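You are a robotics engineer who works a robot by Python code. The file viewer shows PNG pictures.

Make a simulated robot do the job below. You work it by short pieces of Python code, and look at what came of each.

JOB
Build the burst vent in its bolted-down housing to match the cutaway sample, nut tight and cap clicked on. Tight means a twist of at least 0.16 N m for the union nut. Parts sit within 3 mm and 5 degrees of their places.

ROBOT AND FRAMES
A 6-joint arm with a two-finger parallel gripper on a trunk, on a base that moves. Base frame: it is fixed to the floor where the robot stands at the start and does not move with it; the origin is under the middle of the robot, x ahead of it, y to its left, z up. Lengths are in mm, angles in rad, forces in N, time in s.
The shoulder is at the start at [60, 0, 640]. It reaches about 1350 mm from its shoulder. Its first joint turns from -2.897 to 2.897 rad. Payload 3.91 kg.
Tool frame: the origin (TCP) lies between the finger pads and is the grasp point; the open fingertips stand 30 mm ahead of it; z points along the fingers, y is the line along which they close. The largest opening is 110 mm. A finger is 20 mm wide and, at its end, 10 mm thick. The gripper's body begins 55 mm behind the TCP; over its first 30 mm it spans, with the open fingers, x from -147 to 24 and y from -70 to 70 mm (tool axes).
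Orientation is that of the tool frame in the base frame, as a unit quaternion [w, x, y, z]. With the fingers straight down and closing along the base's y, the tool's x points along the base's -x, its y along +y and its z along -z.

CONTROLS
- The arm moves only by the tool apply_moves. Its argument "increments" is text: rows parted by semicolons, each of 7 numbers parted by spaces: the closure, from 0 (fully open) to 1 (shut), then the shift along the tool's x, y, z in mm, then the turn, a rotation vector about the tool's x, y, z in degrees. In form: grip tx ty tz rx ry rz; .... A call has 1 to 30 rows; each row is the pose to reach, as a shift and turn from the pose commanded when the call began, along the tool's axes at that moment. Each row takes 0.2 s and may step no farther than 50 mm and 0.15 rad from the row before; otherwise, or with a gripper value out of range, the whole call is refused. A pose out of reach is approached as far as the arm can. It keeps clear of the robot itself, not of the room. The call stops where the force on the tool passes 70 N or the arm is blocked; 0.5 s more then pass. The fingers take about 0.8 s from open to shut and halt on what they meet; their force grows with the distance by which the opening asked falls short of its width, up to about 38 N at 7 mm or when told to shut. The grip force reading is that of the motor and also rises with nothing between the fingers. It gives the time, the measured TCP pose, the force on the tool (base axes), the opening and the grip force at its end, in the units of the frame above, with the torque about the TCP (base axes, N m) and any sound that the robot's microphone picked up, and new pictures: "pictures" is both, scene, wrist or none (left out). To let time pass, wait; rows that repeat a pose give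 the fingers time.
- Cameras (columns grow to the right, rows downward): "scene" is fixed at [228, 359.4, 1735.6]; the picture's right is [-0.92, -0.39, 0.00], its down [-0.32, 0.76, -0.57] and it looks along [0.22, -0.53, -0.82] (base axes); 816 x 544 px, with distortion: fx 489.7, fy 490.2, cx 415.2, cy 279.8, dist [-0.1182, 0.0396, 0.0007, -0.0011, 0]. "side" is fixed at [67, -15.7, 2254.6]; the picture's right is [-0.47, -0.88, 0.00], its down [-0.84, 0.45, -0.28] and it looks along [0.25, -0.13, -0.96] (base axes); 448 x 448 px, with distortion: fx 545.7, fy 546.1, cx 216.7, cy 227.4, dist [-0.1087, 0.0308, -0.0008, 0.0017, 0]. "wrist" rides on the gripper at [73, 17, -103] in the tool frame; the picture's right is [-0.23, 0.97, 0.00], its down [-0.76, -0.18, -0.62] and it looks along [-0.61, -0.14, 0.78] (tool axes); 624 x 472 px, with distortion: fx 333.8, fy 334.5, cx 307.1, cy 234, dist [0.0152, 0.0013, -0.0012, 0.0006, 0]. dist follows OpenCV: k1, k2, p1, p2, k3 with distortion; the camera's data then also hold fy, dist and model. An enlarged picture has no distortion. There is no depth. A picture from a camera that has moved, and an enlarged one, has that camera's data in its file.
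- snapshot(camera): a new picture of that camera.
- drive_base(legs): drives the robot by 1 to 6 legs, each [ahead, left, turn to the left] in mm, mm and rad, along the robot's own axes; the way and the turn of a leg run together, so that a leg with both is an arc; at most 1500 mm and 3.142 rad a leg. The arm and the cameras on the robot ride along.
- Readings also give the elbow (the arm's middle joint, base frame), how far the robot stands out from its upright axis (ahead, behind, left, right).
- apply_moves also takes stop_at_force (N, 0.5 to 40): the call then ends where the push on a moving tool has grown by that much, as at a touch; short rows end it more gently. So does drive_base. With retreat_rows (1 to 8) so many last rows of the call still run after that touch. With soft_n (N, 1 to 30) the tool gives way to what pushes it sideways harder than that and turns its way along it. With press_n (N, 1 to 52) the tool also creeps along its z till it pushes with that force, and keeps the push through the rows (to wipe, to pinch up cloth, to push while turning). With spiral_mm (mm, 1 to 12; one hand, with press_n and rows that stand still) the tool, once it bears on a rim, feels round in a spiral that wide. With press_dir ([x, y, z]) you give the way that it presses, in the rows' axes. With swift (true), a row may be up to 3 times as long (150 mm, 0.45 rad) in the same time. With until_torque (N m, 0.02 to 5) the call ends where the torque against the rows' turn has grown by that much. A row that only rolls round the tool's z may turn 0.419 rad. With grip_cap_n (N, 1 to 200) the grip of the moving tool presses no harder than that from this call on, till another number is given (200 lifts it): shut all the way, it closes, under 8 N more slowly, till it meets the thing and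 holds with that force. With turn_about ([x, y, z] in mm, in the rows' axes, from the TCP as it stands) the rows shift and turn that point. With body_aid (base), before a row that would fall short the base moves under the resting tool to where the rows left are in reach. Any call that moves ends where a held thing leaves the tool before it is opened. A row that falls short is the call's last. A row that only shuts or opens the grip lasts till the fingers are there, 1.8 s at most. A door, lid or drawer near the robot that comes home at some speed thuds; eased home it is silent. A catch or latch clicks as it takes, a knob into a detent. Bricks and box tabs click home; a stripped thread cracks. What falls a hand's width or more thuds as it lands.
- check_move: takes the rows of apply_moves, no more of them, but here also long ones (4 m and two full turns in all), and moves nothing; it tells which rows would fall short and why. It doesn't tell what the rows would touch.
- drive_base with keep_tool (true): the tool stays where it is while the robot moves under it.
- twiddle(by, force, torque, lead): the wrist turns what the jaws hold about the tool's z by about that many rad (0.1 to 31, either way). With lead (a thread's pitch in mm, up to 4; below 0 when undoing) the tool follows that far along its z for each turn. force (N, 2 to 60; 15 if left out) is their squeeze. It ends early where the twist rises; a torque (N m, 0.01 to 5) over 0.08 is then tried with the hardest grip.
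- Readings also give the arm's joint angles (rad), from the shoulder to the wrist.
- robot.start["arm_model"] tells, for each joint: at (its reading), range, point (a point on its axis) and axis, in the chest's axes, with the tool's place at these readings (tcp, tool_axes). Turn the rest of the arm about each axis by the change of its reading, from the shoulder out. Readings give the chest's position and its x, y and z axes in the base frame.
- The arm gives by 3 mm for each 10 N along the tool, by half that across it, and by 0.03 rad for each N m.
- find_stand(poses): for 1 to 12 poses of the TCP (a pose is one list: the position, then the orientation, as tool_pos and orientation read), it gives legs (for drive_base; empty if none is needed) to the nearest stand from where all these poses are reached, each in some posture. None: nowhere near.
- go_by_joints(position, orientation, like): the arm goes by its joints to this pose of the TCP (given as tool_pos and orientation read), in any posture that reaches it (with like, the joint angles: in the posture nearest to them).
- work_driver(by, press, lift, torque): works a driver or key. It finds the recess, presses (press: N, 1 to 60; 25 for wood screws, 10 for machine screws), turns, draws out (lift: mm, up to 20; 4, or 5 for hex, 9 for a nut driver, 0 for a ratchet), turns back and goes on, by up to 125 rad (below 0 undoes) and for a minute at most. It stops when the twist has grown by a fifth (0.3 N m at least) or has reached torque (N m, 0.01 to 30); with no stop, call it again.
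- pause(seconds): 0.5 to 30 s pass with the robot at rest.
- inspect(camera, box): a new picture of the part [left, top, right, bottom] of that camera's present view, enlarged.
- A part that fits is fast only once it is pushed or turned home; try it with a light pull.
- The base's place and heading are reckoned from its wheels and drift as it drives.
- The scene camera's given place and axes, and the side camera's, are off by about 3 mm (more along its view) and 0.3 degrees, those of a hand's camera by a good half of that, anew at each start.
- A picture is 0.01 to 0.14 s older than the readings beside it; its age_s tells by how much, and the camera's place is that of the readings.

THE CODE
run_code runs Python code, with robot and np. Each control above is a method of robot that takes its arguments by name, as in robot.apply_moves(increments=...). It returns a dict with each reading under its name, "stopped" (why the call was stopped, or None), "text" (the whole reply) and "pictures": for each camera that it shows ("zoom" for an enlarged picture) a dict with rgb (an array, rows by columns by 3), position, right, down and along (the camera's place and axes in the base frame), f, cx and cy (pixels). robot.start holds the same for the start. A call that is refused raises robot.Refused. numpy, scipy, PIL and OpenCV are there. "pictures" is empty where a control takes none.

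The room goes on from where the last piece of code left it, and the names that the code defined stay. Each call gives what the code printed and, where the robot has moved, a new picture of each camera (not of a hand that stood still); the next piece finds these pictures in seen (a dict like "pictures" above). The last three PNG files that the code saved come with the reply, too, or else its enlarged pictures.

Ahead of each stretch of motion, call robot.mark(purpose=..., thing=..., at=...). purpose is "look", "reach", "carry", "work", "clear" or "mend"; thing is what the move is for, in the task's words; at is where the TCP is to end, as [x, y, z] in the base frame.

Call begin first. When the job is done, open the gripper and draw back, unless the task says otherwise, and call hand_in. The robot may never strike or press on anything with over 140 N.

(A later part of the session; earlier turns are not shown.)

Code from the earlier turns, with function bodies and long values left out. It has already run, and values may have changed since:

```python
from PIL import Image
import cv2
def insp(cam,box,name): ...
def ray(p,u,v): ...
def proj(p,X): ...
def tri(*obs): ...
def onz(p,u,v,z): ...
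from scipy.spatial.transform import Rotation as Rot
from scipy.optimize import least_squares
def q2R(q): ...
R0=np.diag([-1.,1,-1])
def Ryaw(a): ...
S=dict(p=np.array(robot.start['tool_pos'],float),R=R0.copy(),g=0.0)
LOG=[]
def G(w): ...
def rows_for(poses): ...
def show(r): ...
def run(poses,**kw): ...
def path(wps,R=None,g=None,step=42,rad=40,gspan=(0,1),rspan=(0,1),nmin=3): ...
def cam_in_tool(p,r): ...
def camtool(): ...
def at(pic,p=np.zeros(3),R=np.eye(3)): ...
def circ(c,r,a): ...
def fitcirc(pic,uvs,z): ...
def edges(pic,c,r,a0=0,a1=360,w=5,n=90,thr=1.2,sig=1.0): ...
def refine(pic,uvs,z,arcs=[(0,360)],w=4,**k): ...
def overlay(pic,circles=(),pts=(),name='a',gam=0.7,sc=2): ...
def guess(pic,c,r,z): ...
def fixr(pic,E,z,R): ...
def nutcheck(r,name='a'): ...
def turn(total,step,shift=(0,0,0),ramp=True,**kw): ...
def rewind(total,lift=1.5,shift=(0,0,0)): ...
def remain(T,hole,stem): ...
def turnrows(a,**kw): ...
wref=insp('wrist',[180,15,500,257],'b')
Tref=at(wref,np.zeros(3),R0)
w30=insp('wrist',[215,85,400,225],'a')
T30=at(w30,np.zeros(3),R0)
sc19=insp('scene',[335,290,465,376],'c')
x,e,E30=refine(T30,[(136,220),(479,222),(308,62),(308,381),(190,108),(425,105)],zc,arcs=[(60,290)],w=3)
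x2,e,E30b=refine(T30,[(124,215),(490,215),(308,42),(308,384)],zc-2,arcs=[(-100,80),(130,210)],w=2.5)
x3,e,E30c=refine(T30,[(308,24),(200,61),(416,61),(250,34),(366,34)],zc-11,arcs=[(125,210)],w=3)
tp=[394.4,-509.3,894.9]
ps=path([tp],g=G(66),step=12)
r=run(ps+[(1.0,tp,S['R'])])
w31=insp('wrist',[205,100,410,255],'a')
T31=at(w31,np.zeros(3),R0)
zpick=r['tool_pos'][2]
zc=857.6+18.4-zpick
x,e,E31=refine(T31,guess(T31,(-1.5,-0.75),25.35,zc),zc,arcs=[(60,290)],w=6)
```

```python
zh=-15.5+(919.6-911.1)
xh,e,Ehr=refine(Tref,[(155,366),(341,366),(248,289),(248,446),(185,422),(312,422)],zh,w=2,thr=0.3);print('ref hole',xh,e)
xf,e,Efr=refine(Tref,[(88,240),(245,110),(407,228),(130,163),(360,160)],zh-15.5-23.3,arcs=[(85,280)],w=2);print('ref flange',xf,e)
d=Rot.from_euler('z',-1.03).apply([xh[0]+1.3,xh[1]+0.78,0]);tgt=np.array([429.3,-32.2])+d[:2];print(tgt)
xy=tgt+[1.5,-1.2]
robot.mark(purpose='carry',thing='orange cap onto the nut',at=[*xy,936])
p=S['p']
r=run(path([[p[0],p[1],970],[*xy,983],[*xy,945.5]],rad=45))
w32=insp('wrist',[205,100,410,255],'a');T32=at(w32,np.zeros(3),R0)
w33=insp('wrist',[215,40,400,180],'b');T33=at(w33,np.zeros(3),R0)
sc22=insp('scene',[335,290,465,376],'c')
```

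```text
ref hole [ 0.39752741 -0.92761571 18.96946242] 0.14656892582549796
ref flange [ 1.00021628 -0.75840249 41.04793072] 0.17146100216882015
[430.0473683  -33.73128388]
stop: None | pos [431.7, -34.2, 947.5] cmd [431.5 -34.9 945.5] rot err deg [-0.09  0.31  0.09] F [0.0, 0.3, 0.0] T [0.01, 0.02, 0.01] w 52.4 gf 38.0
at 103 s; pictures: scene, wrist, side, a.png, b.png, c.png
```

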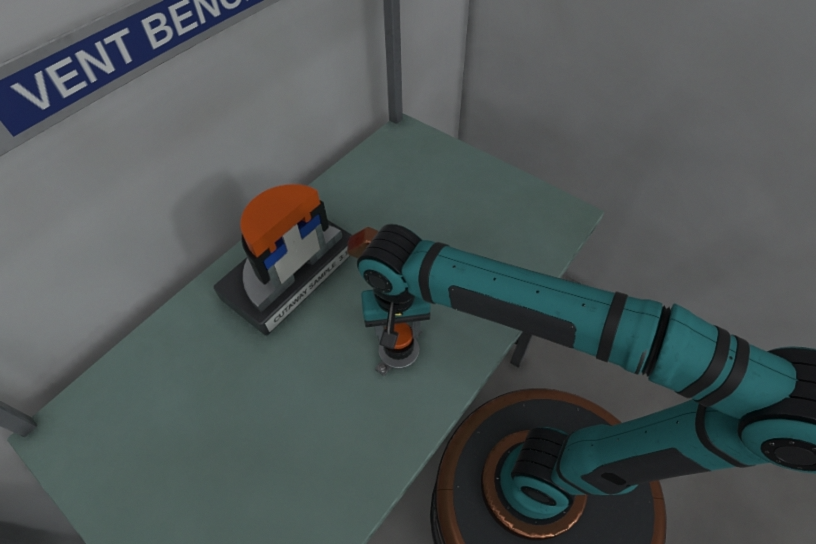

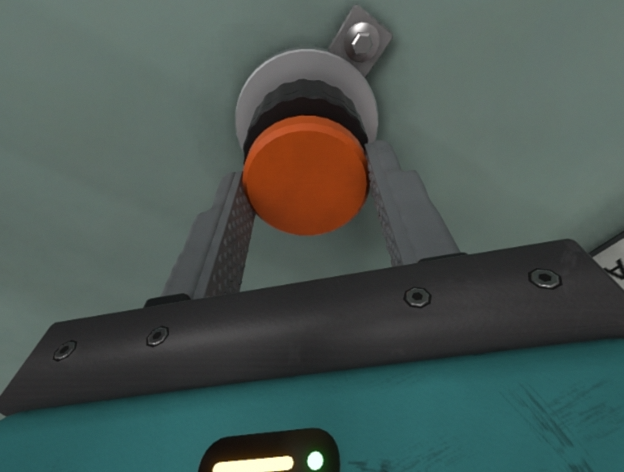

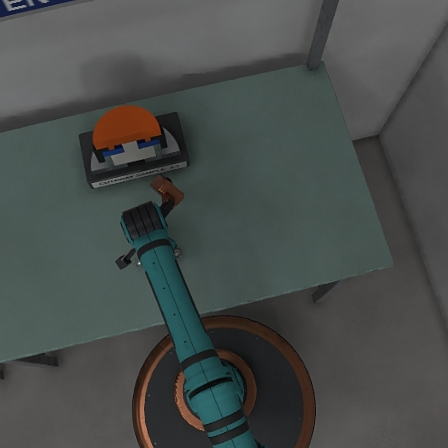

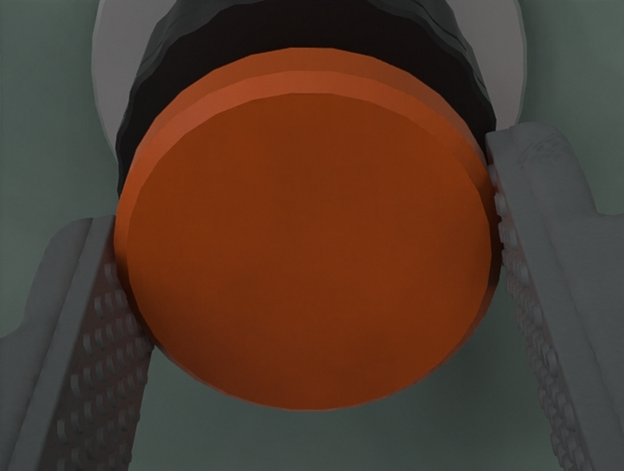

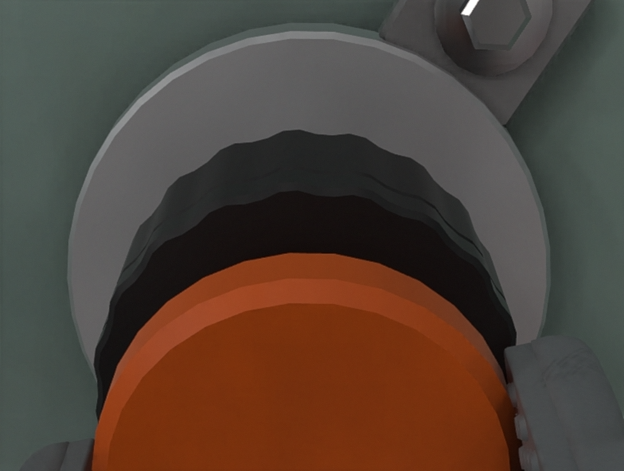

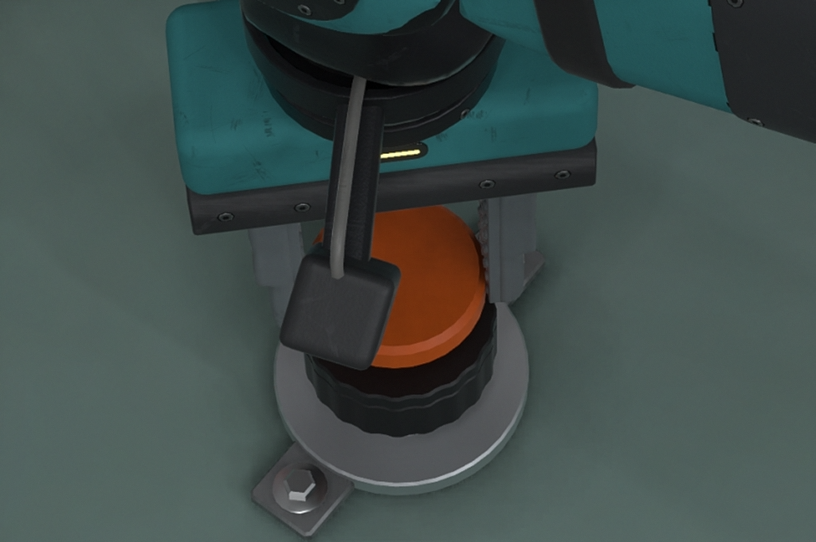

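```python
zm=r['tool_pos'][2];dz=zm-919.6
x,e,Ea=refine(T32,guess(T32,(-1.3,-0.78),25.45,-19.5),-19.5,arcs=[(60,290)],w=3);print('cap',x,e)
x,e,Ef=refine(T33,[(72,265),(546,265),(305,31),(135,108),(480,103),(88,358)],-31-dz-23.3,arcs=[(70,280)],w=2);print('flange',x,e,fixr(T33,Ef,-31-dz-23.3,39.95))
x,e,En=refine(T33,[(97,385),(150,258),(305,190),(450,236),(512,335),(215,207)],-15.5-dz,arcs=[(95,255)],w=5,thr=0.5);print('nut top',x,e,fixr(T33,En,-15.5-dz,29.4))
overlay(T33,pts=[Ef,En],gam=0.55,name='b')
# scene
ztop=887.3+15.7
xn,e,E1=refine(sc19,[(336,311),(460,311),(398,255),(398,367)],ztop,w=2,thr=0.3);print('scene nut hole',xn,e)
xo,e,E2=refine(sc19,[(300,310),(497,310),(398,226),(398,403)],ztop-0.8,arcs=[(200,380)],w=3);print('scene nut outer',xo,e)
zcap=ztop+(15.5+dz)-19.5
xc,e,E3=refine(sc22,[(478,275),(465,315),(430,341),(400,346),(447,209),(315,243)],zcap,arcs=[(100,200)],w=2);print('scene cap top',xc,e,fixr(sc22,E3,zcap,25.3) if False else '')
P=np.array([onz(sc22,u_,v_,zcap) for u_,v_ in E3])[:,:2];print(least_squares(lambda x:np.linalg.norm(P-x,axis=1)-25.3,xn[:2]).x)
overlay(sc22,circles=[([xn[0],xn[1],zcap],25.3),([xn[0],xn[1],zcap-2],27.3)],pts=[E3],name='c')
```

```text
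cap [-1.25068874 -0.78398946 25.46350549] 0.03918876900206817
flange [-3.15165679 -0.3248649  40.04660853] 0.11859889633789994 [-3.26 -0.3 ]
nut top [-0.75658375 -0.79158549 30.90696418] 0.2259683862708467 [-2.64 -0.6 ]
scene nut hole [429.67725993 -33.77701873  18.77316629] 0.16550536210076866
scene nut outer [429.65205771 -33.53639852  30.00286708] 0.2522505078787062
scene cap top [430.26210429 -34.25867946  25.46341402] 0.1060458339674579 
[430.12078613 -34.11879988]
at 103 s; pictures: b.png, c.png
```

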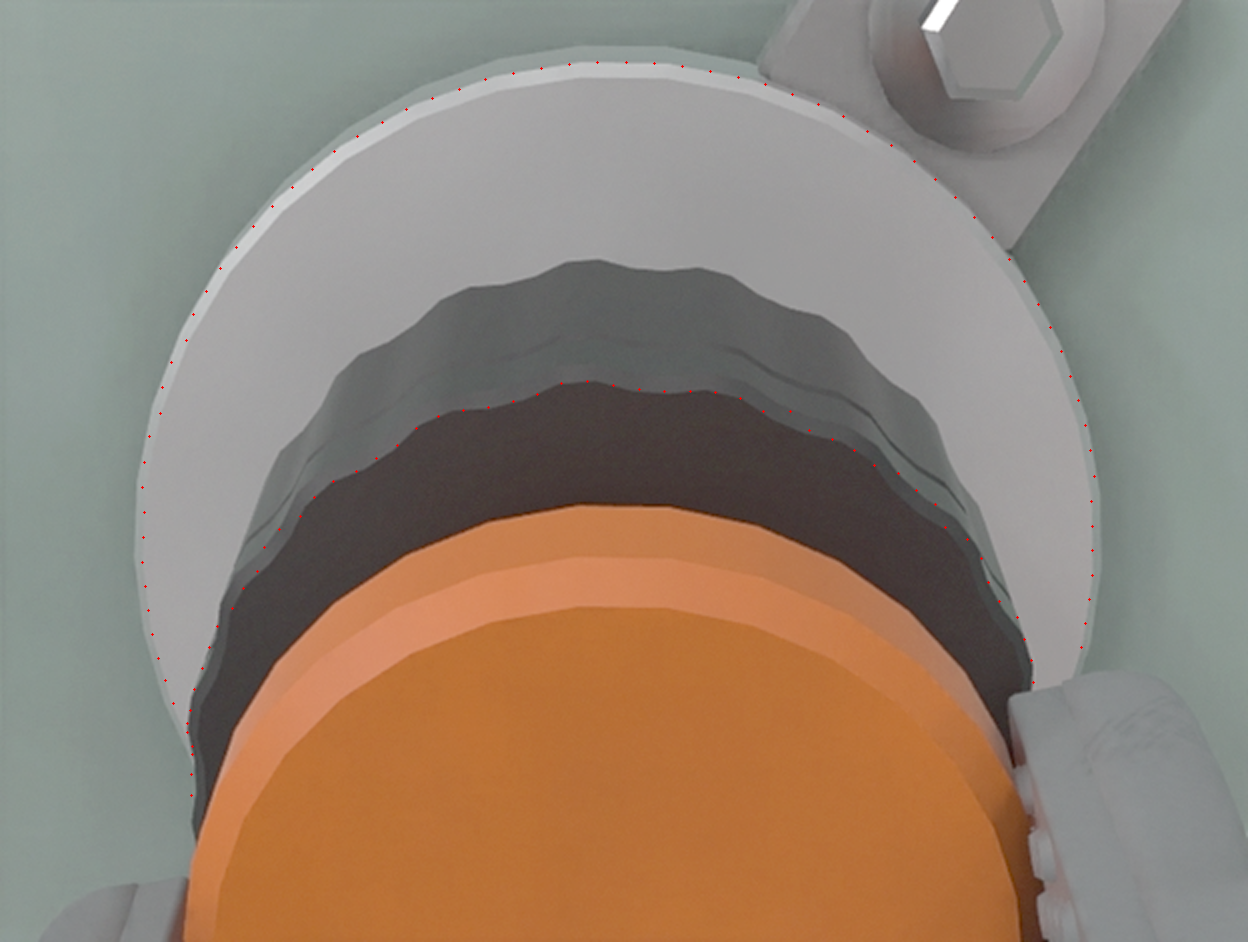

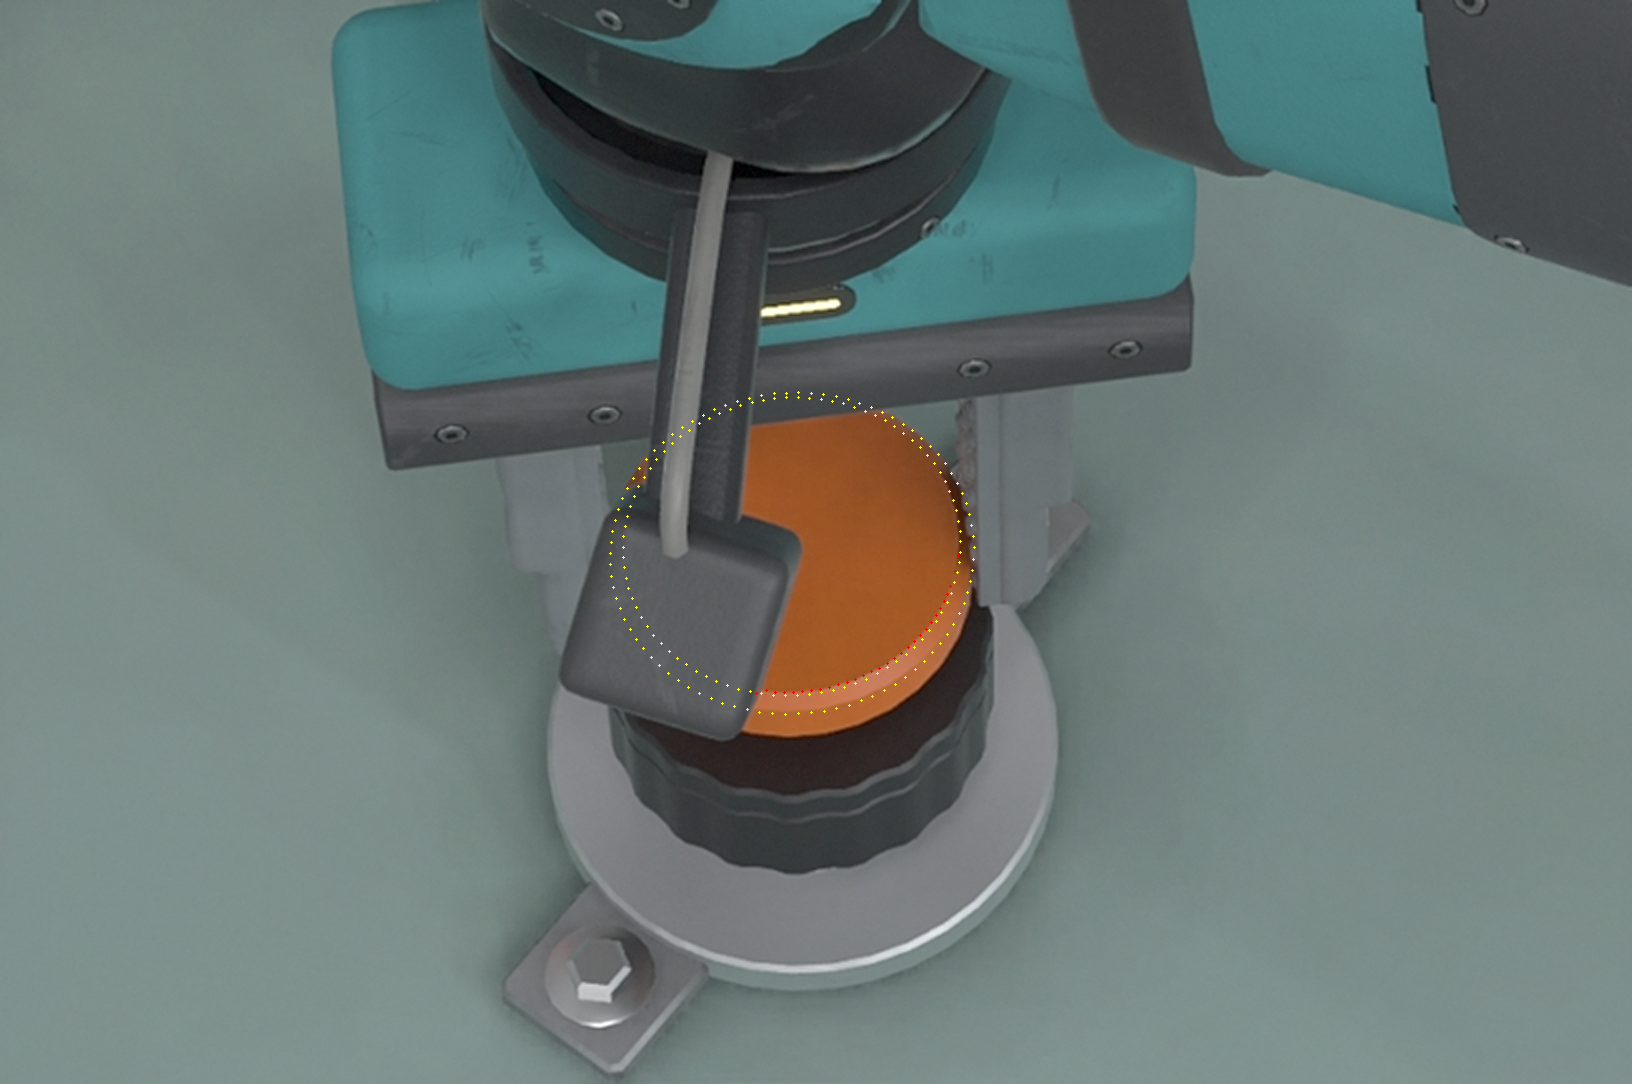

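```python
xy=S['p'][:2]+[-0.55,1.0]
r=run([(1.0,[*xy,z],S['R']) for z in (944,942.5,941.3)],stop_at_force=5)
def capcheck(r):
    dz=r['tool_pos'][2]-919.6
    w=insp('wrist',[215,40,400,180],'b');T=at(w,np.zeros(3),R0)
    sc=insp('scene',[335,290,465,376],'c')
    zf=-31-dz-23.3
    best=None
    for gx in np.arange(-4,0.6,0.5):
        for gy in np.arange(-2.5,1.1,0.5):
            E=edges(T,[gx,gy,zf],40,70,280,w=2,n=50)
            if len(E)>20:
                x,e=fitcirc(T,E,zf);s_=len(E)/(e+0.1)/(1+abs(x[2]-40)*3)
                if best is None or s_>best[0]: best=(s_,x,E)
    print('flange',best[1].round(2))
    zcap=ztop+(15.5+dz)-19.5
    xc,e,E3=refine(sc,guess(sc,xo,25.4,zcap),zcap,arcs=[(100,200)],w=3)
    P=np.array([onz(sc,u_,v_,zcap) for u_,v_ in E3])[:,:2];print('scene cap - nut',(least_squares(lambda x:np.linalg.norm(P-x,axis=1)-25.4,xn[:2]).x-xo[:2]).round(2),e)
    overlay(T,pts=[best[2]],name='b',sc=1);overlay(sc,circles=[([xo[0],xo[1],zcap],25.4)],pts=[E3],name='c',sc=1)
    return T,sc
T34,sc23=capcheck(r)
```

```text
stop: None | pos [430.7, -31.9, 941.8] cmd [431.  -33.9 941.3] rot err deg [-0.14  0.21  0.09] F [0.6, 1.0, 0.5] T [-0.02, 0.01, -0.03] w 52.4 gf 38.7
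flange [-1.95 -0.55 40.16]
scene cap - nut [ 0.48 -0.12] 0.1299130783593548
at 104 s; pictures: scene, wrist, side, b.png, c.png
```

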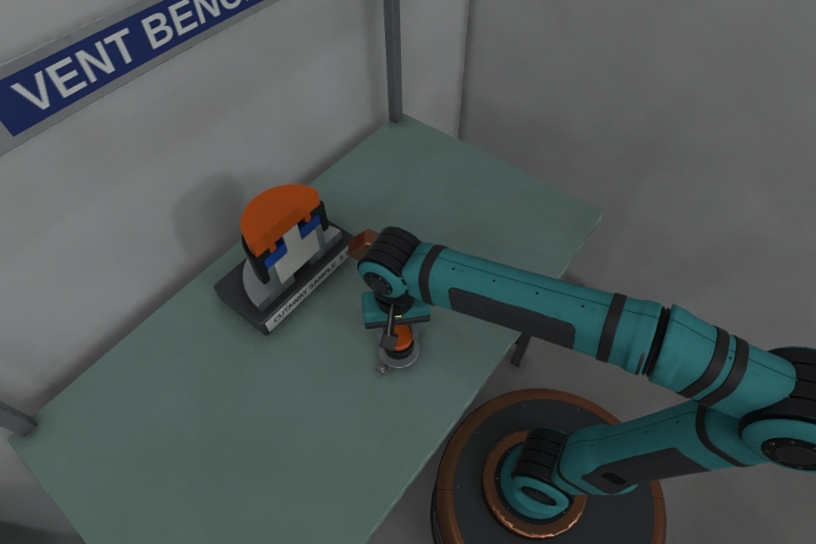

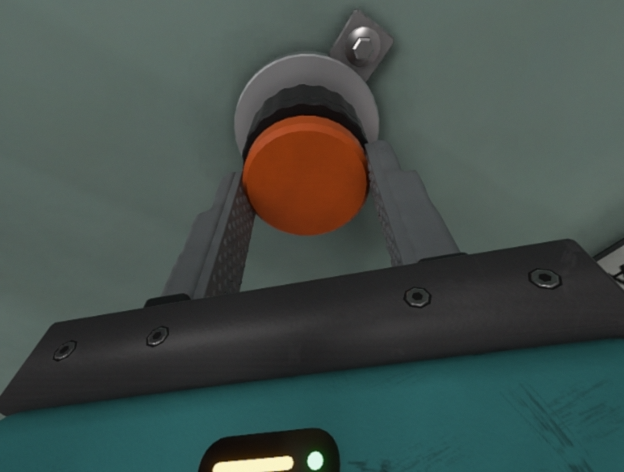

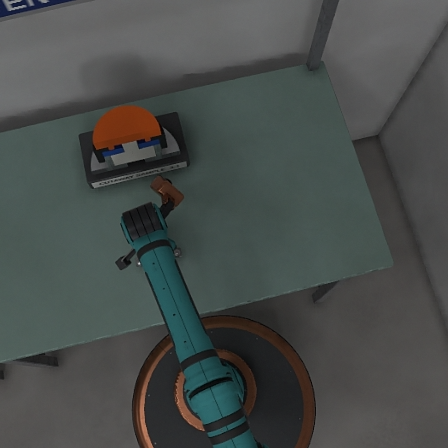

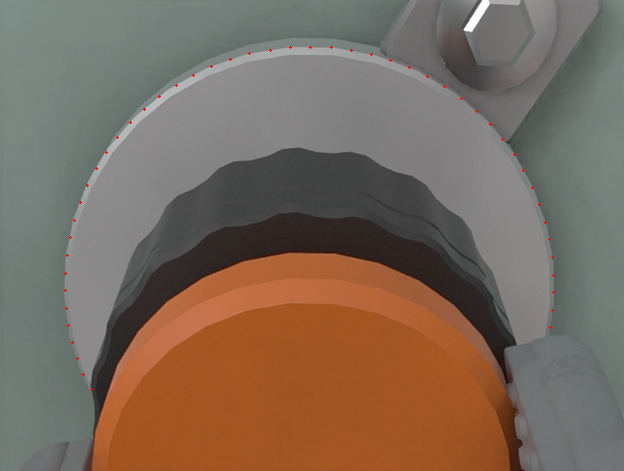

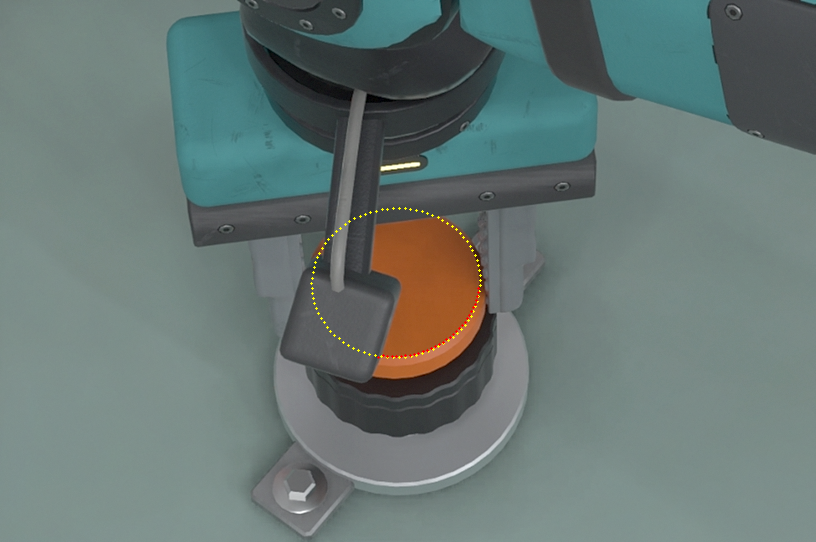

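```python
xy=S['p'][:2]+[-0.3,0.1]
robot.mark(purpose='work',thing='orange cap: press on until it clicks',at=[*xy,935.5])
r=run([(1.0,[*xy,z],S['R']) for z in (940.3,939.2,938,936.8,935.6,934.5,933.5)],stop_at_force=10)
print(r['text'])
w=insp('wrist',[205,100,410,255],'a');sc24=insp('scene',[335,290,465,376],'c')
```

```text
stop: None | pos [428.9, -33.2, 937.7] cmd [430.7 -33.8 933.5] rot err deg [-0.09  0.31  0.09] F [1.7, -1.3, 5.1] T [-0.05, -0.02, -0.01] w 52.4 gf 37.7
clock: 106.1
tool_pos: [428.9, -33.2, 937.7]
orientation: [-0.002, 0.492, 0.871, -0.002]
wrist_force: [1.7, -1.3, 5.1]
wrist_torque: [-0.05, -0.02, -0.01]
width: 52.4
grip_force: 37.7
joint angles: [0.089, -0.375, 0.0, 2.15, -0.002, 1.37, 0.941]
elbow: [-113.1, 16.1, 1209.2]
joints allow a turn about the tool's z of: [1.92, -3.84]
robot x, y, heading: [2.4, -0.6, 0.005]
stands out: [568.0, 305.0, 305.0, 305.0]
chest position: [60.3, 0.2, 639.9]
chest axes: [[1.0, 0.0, -0.0011], [0.0, 1.0, 0.0001], [0.0011, -0.0001, 1.0]]
at 106 s; pictures: scene, wrist, side, a.png, c.png
```

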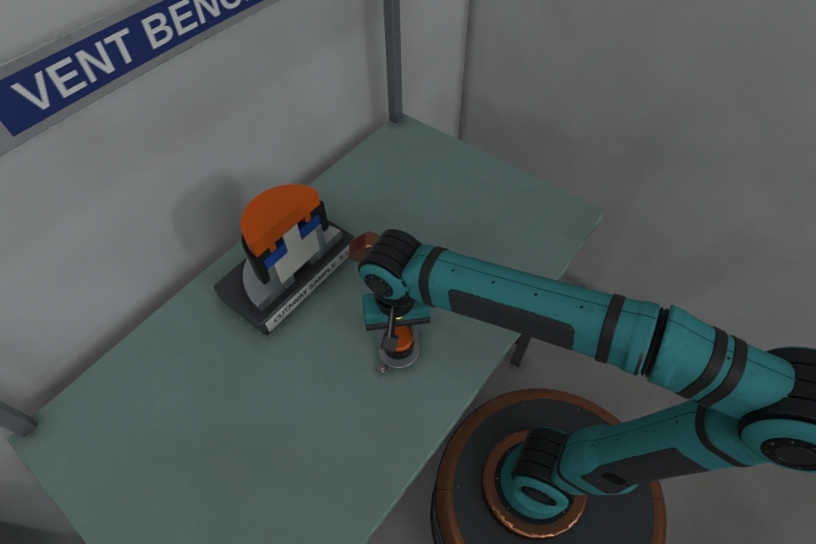

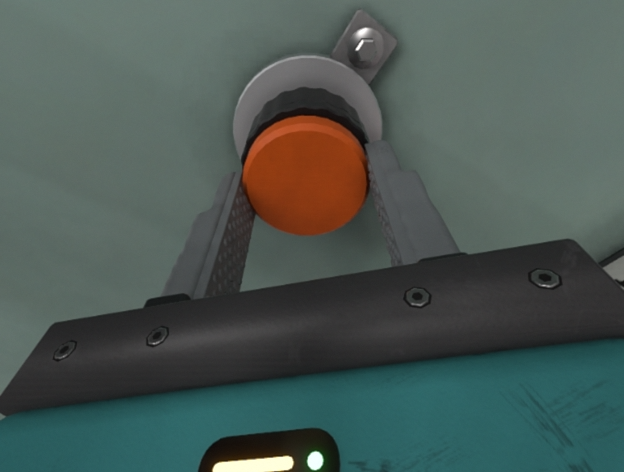

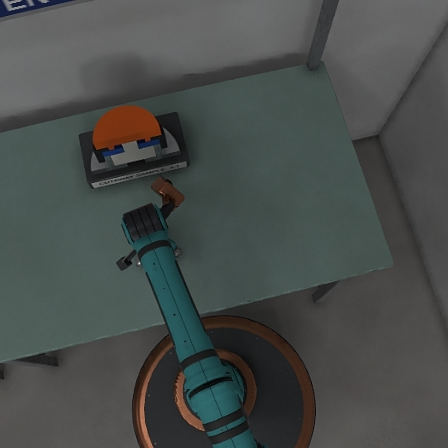

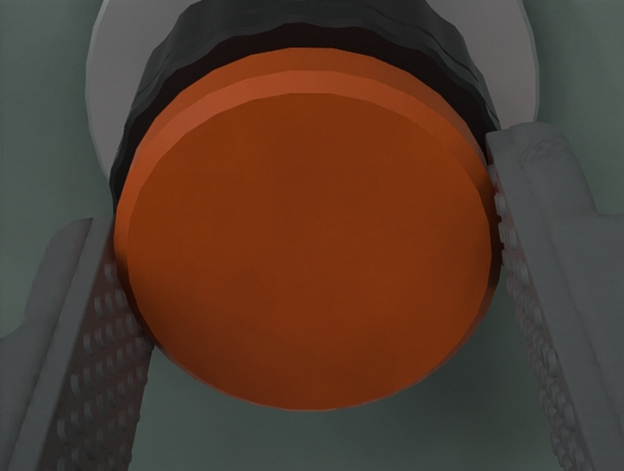

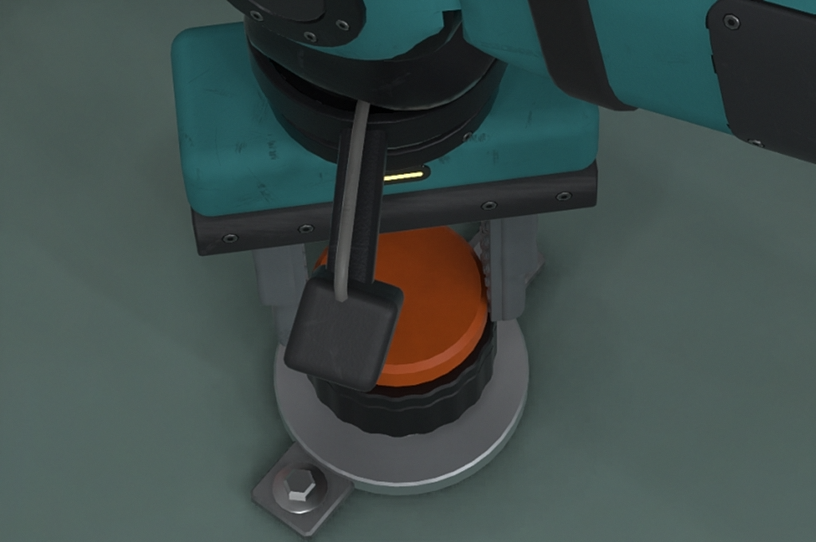

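```python
xy=S['p'][:2]+[0.3,-0.1]
r=run([(1.0,[*xy,z],S['R']) for z in (932.3,931,929.7,928.4,927.2,926.2,925.5)],stop_at_force=28)
print(r['text'])
w=insp('wrist',[205,100,410,255],'a');sc25=insp('scene',[335,290,465,376],'c')
```

```text
stop: None | pos [430.7, -32.6, 936.2] cmd [431.  -33.9 925.5] rot err deg [-0.36  0.07  0.09] F [2.4, -0.6, 22.7] T [-0.01, -0.1, 0.06] w 52.4 gf 37.8
clock: 107.6
tool_pos: [430.7, -32.6, 936.2]
orientation: [0.001, 0.492, 0.871, -0.003]
wrist_force: [2.4, -0.6, 22.7]
wrist_torque: [-0.01, -0.1, 0.06]
width: 52.4
grip_force: 37.8
joint angles: [0.087, -0.375, 0.0, 2.152, -0.003, 1.363, 0.941]
elbow: [-114.5, 15.3, 1207.9]
joints allow a turn about the tool's z of: [1.92, -3.84]
robot x, y, heading: [2.4, -0.6, 0.005]
stands out: [568.0, 305.0, 305.0, 305.0]
chest position: [60.0, 0.1, 640.0]
chest axes: [[1.0, -0.0001, -0.0005], [0.0001, 1.0, 0.0001], [0.0005, -0.0001, 1.0]]
at 108 s; pictures: scene, wrist, side, a.png, c.png
```

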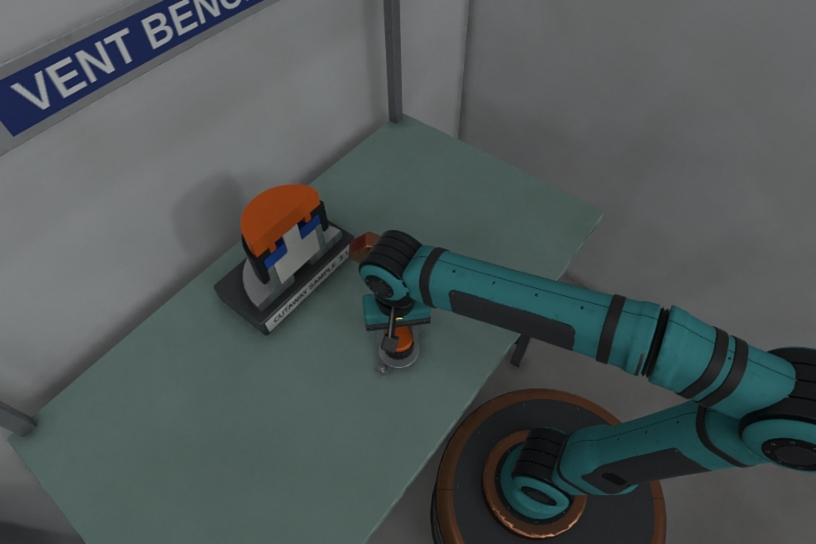

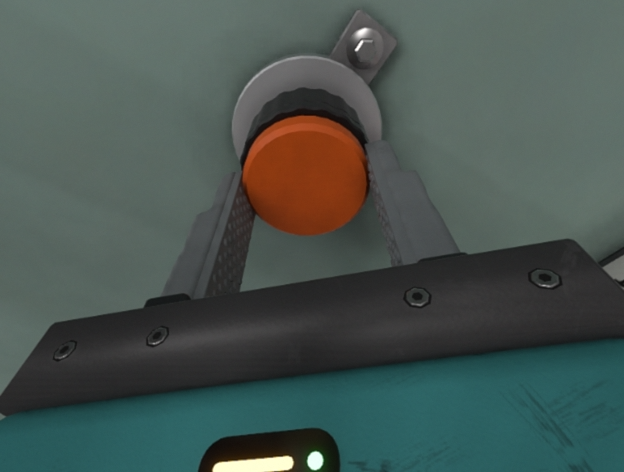

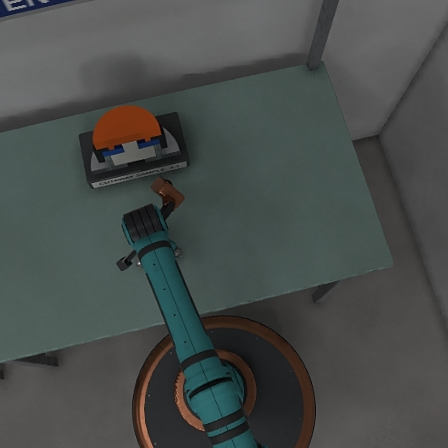

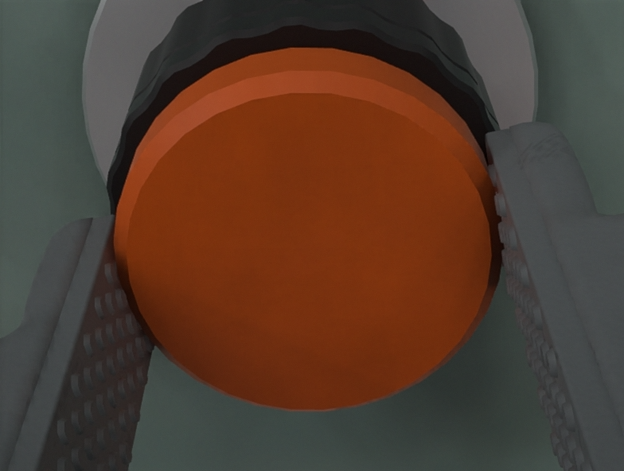

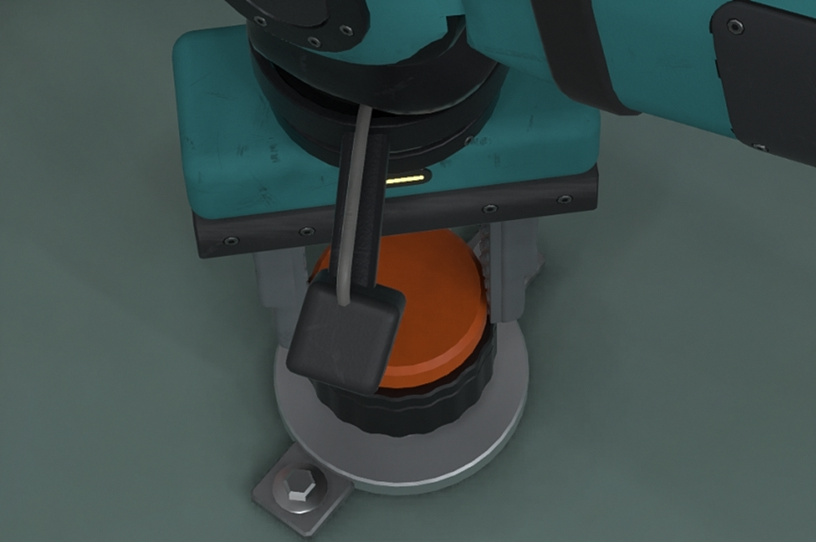

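```python
print(set(k for _,q in LOG for k in q.keys()))
print([ (i,l) for i,(_,q) in enumerate(LOG) for l in q['text'].split('\n') if 'click' in l or 'sound' in l or 'heard' in l])
w35=insp('wrist',[180,15,500,257],'a');T35=at(w35,np.zeros(3),R0)
w36=insp('wrist',[215,40,400,180],'b');T36=at(w36,np.zeros(3),R0)
overlay(T36,name='b',gam=0.5)
im=sc25['rgb'][200:460,280:560];im=np.clip((im/255.)**0.55*280,0,255).astype(np.uint8)
Image.fromarray(cv2.resize(im,None,fx=4,fy=4,interpolation=cv2.INTER_CUBIC)).save('c.png')
```

```text
{'tool_pos', 'elbow', 'robot x, y, heading', 'wrist_torque', 'text', 'stopped', 'chest position', 'width', 'stopped in row 11', 'stopped in row 2', 'pictures', 'clock', 'wrist_force', "joints allow a turn about the tool's z of", 'grip_force', 'orientation', 'stopped in row 6', 'stopped in row 10', 'joint angles', 'chest axes', 'stands out', 'mean force'}
[]
at 108 s; pictures: a.png, b.png, c.png
```

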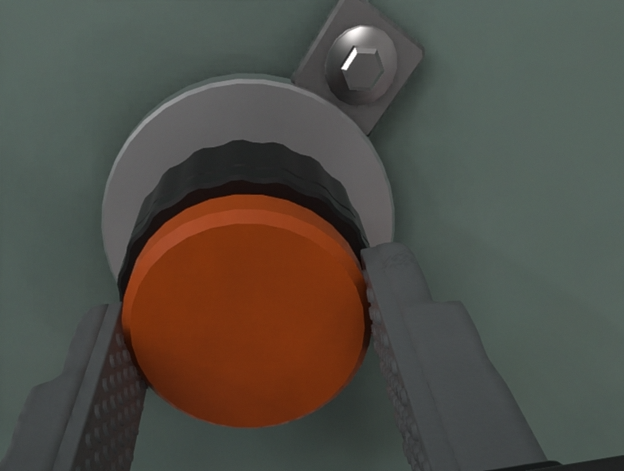

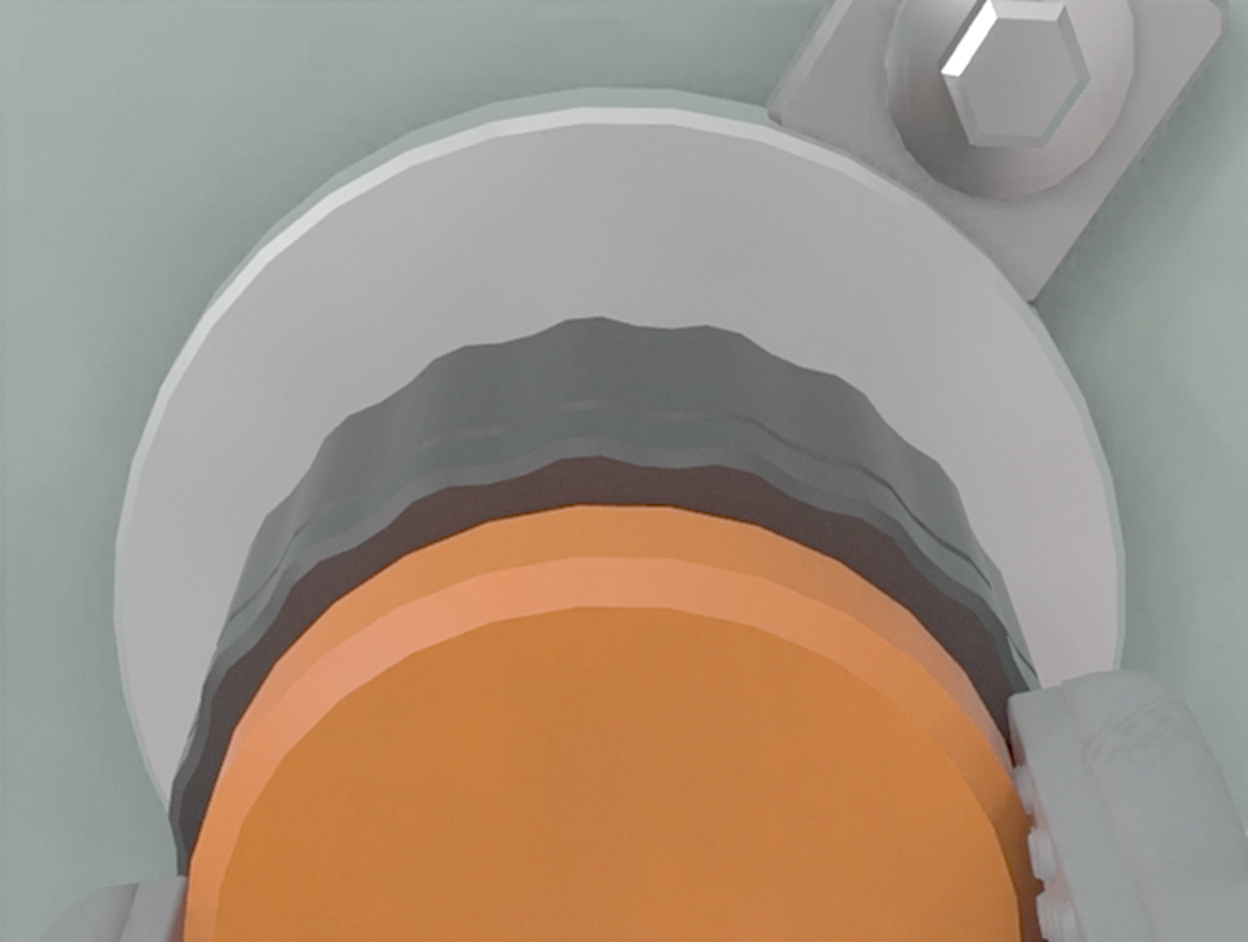

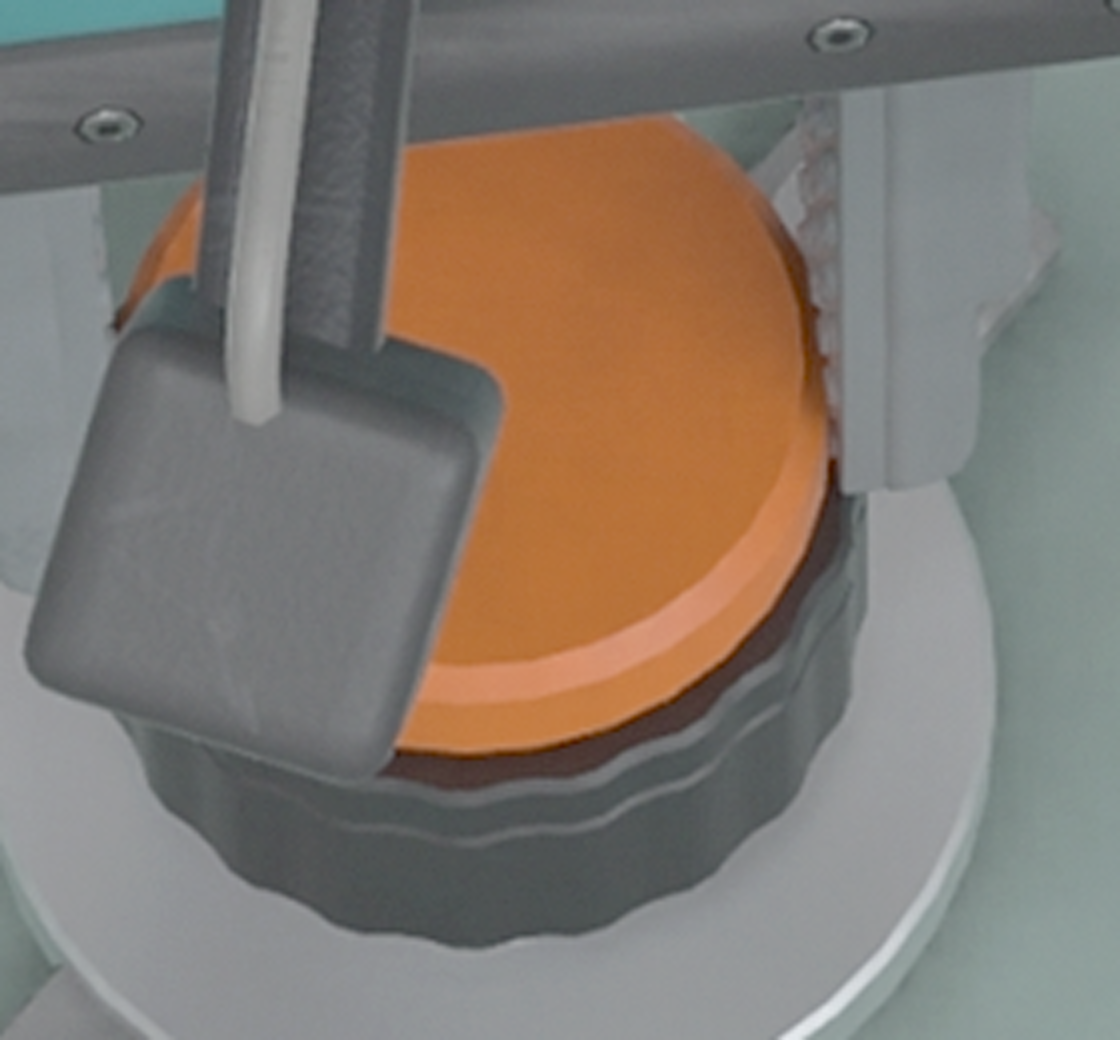

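```python
xy=S['p'][:2]
r=run([(1.0,[*xy,z],S['R']) for z in (924,922.5,921,920)],stop_at_force=18)
print(r['text'])
w37=insp('wrist',[215,40,400,180],'b');sc26=insp('scene',[335,290,465,376],'c')
overlay(w37,name='b',gam=0.5)
```

```text
stop: None | pos [430.6, -32.5, 936.1] cmd [431.  -33.9 920. ] rot err deg [-0.31 -0.09  0.09] F [3.8, -1.6, 36.6] T [-0.11, -0.06, 0.04] w 52.4 gf 38.0
clock: 108.6
tool_pos: [430.6, -32.5, 936.1]
orientation: [0.002, 0.492, 0.871, -0.002]
wrist_force: [3.8, -1.6, 36.6]
wrist_torque: [-0.11, -0.06, 0.04]
width: 52.4
grip_force: 38.0
joint angles: [0.087, -0.375, 0.0, 2.154, -0.005, 1.36, 0.942]
elbow: [-114.5, 15.3, 1207.9]
joints allow a turn about the tool's z of: [1.92, -3.84]
robot x, y, heading: [2.4, -0.6, 0.005]
stands out: [568.0, 305.0, 305.0, 305.0]
chest position: [60.3, 0.3, 639.0]
chest axes: [[1.0, 0.0, -0.0001], [0.0, 1.0, 0.0001], [0.0001, -0.0001, 1.0]]
at 109 s; pictures: scene, wrist, side, c.png, b.png
```

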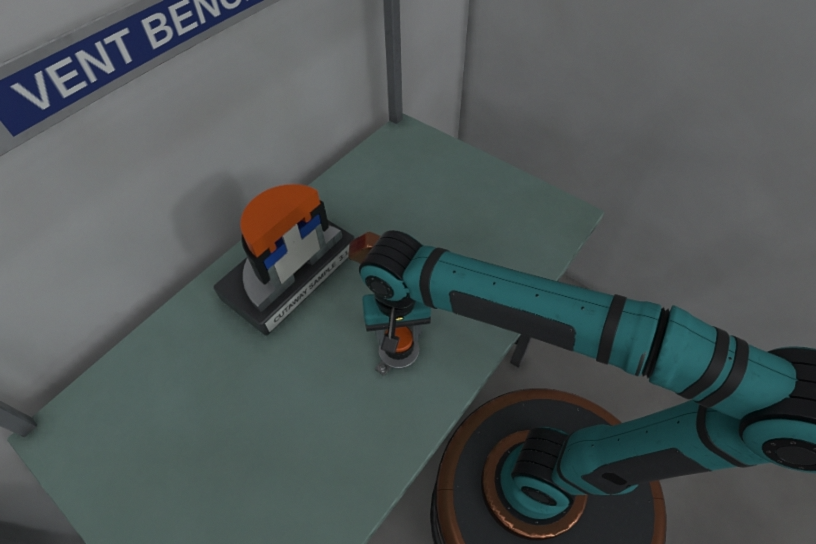

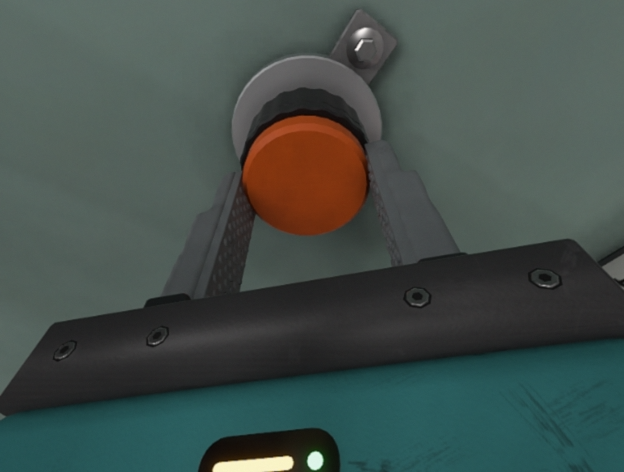

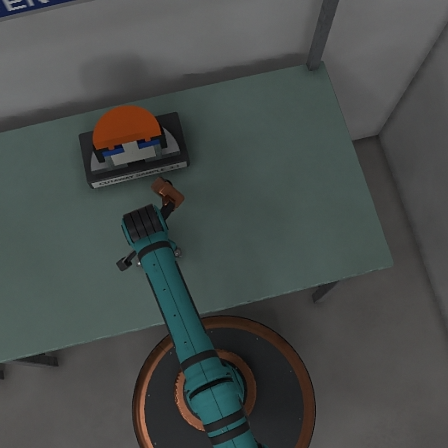

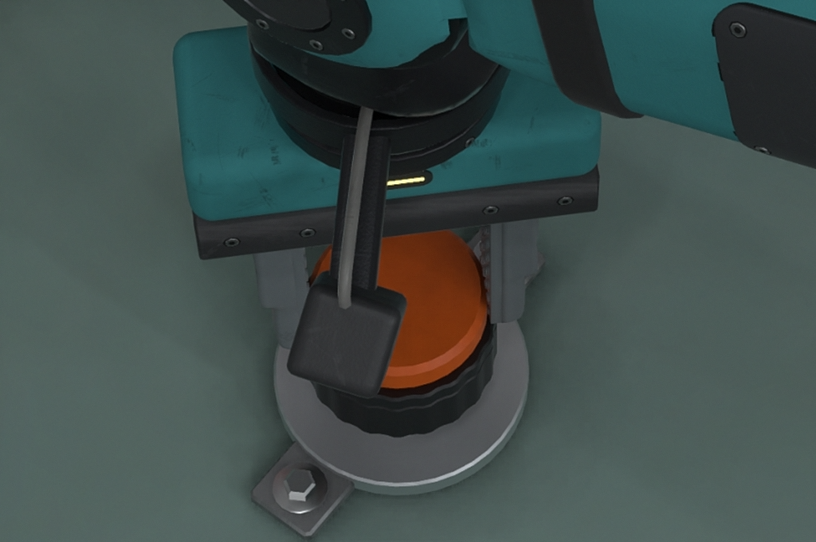

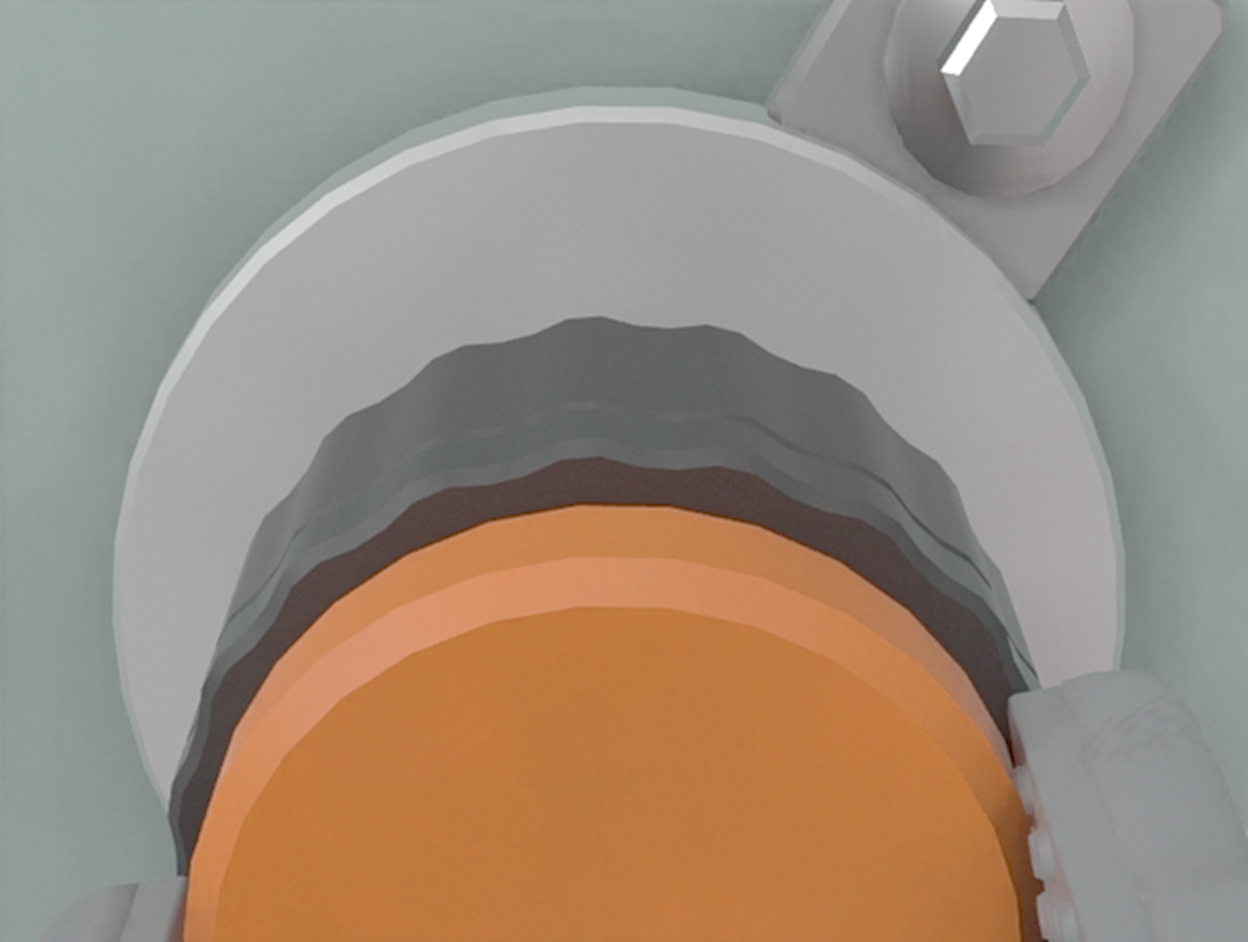

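```python
robot.mark(purpose='work',thing='orange cap: light pull to check the snap',at=[*xy,937])
r=run([(1.0,[*xy,z],S['R']) for z in (924,929,933,935.5,937,937,937,937)])
print(r['text'])
w38=insp('wrist',[215,40,400,180],'b');sc27=insp('scene',[335,290,465,376],'c')
overlay(w38,name='b',gam=0.5)
```

```text
stop: None | pos [429.5, -33.6, 938.0] cmd [431.  -33.9 937. ] rot err deg [-0.3   0.17  0.09] F [1.4, -0.4, 0.7] T [-0.01, -0.05, -0.01] w 52.4 gf 37.5
clock: 110.3
tool_pos: [429.5, -33.6, 938.0]
orientation: [0.0, 0.492, 0.871, -0.003]
wrist_force: [1.4, -0.4, 0.7]
mean force: [2.6, -1.08, -0.43]
wrist_torque: [-0.01, -0.05, -0.01]
width: 52.4
grip_force: 37.5
joint angles: [0.087, -0.377, 0.0, 2.149, -0.003, 1.37, 0.942]
elbow: [-114.5, 15.3, 1207.9]
joints allow a turn about the tool's z of: [1.92, -3.84]
robot x, y, heading: [2.4, -0.6, 0.005]
stands out: [568.0, 305.0, 305.0, 305.0]
chest position: [60.8, -0.2, 639.8]
chest axes: [[1.0, 0.0, -0.0014], [0.0, 1.0, 0.0001], [0.0014, -0.0001, 1.0]]
at 110 s; pictures: scene, wrist, side, c.png, b.png
```

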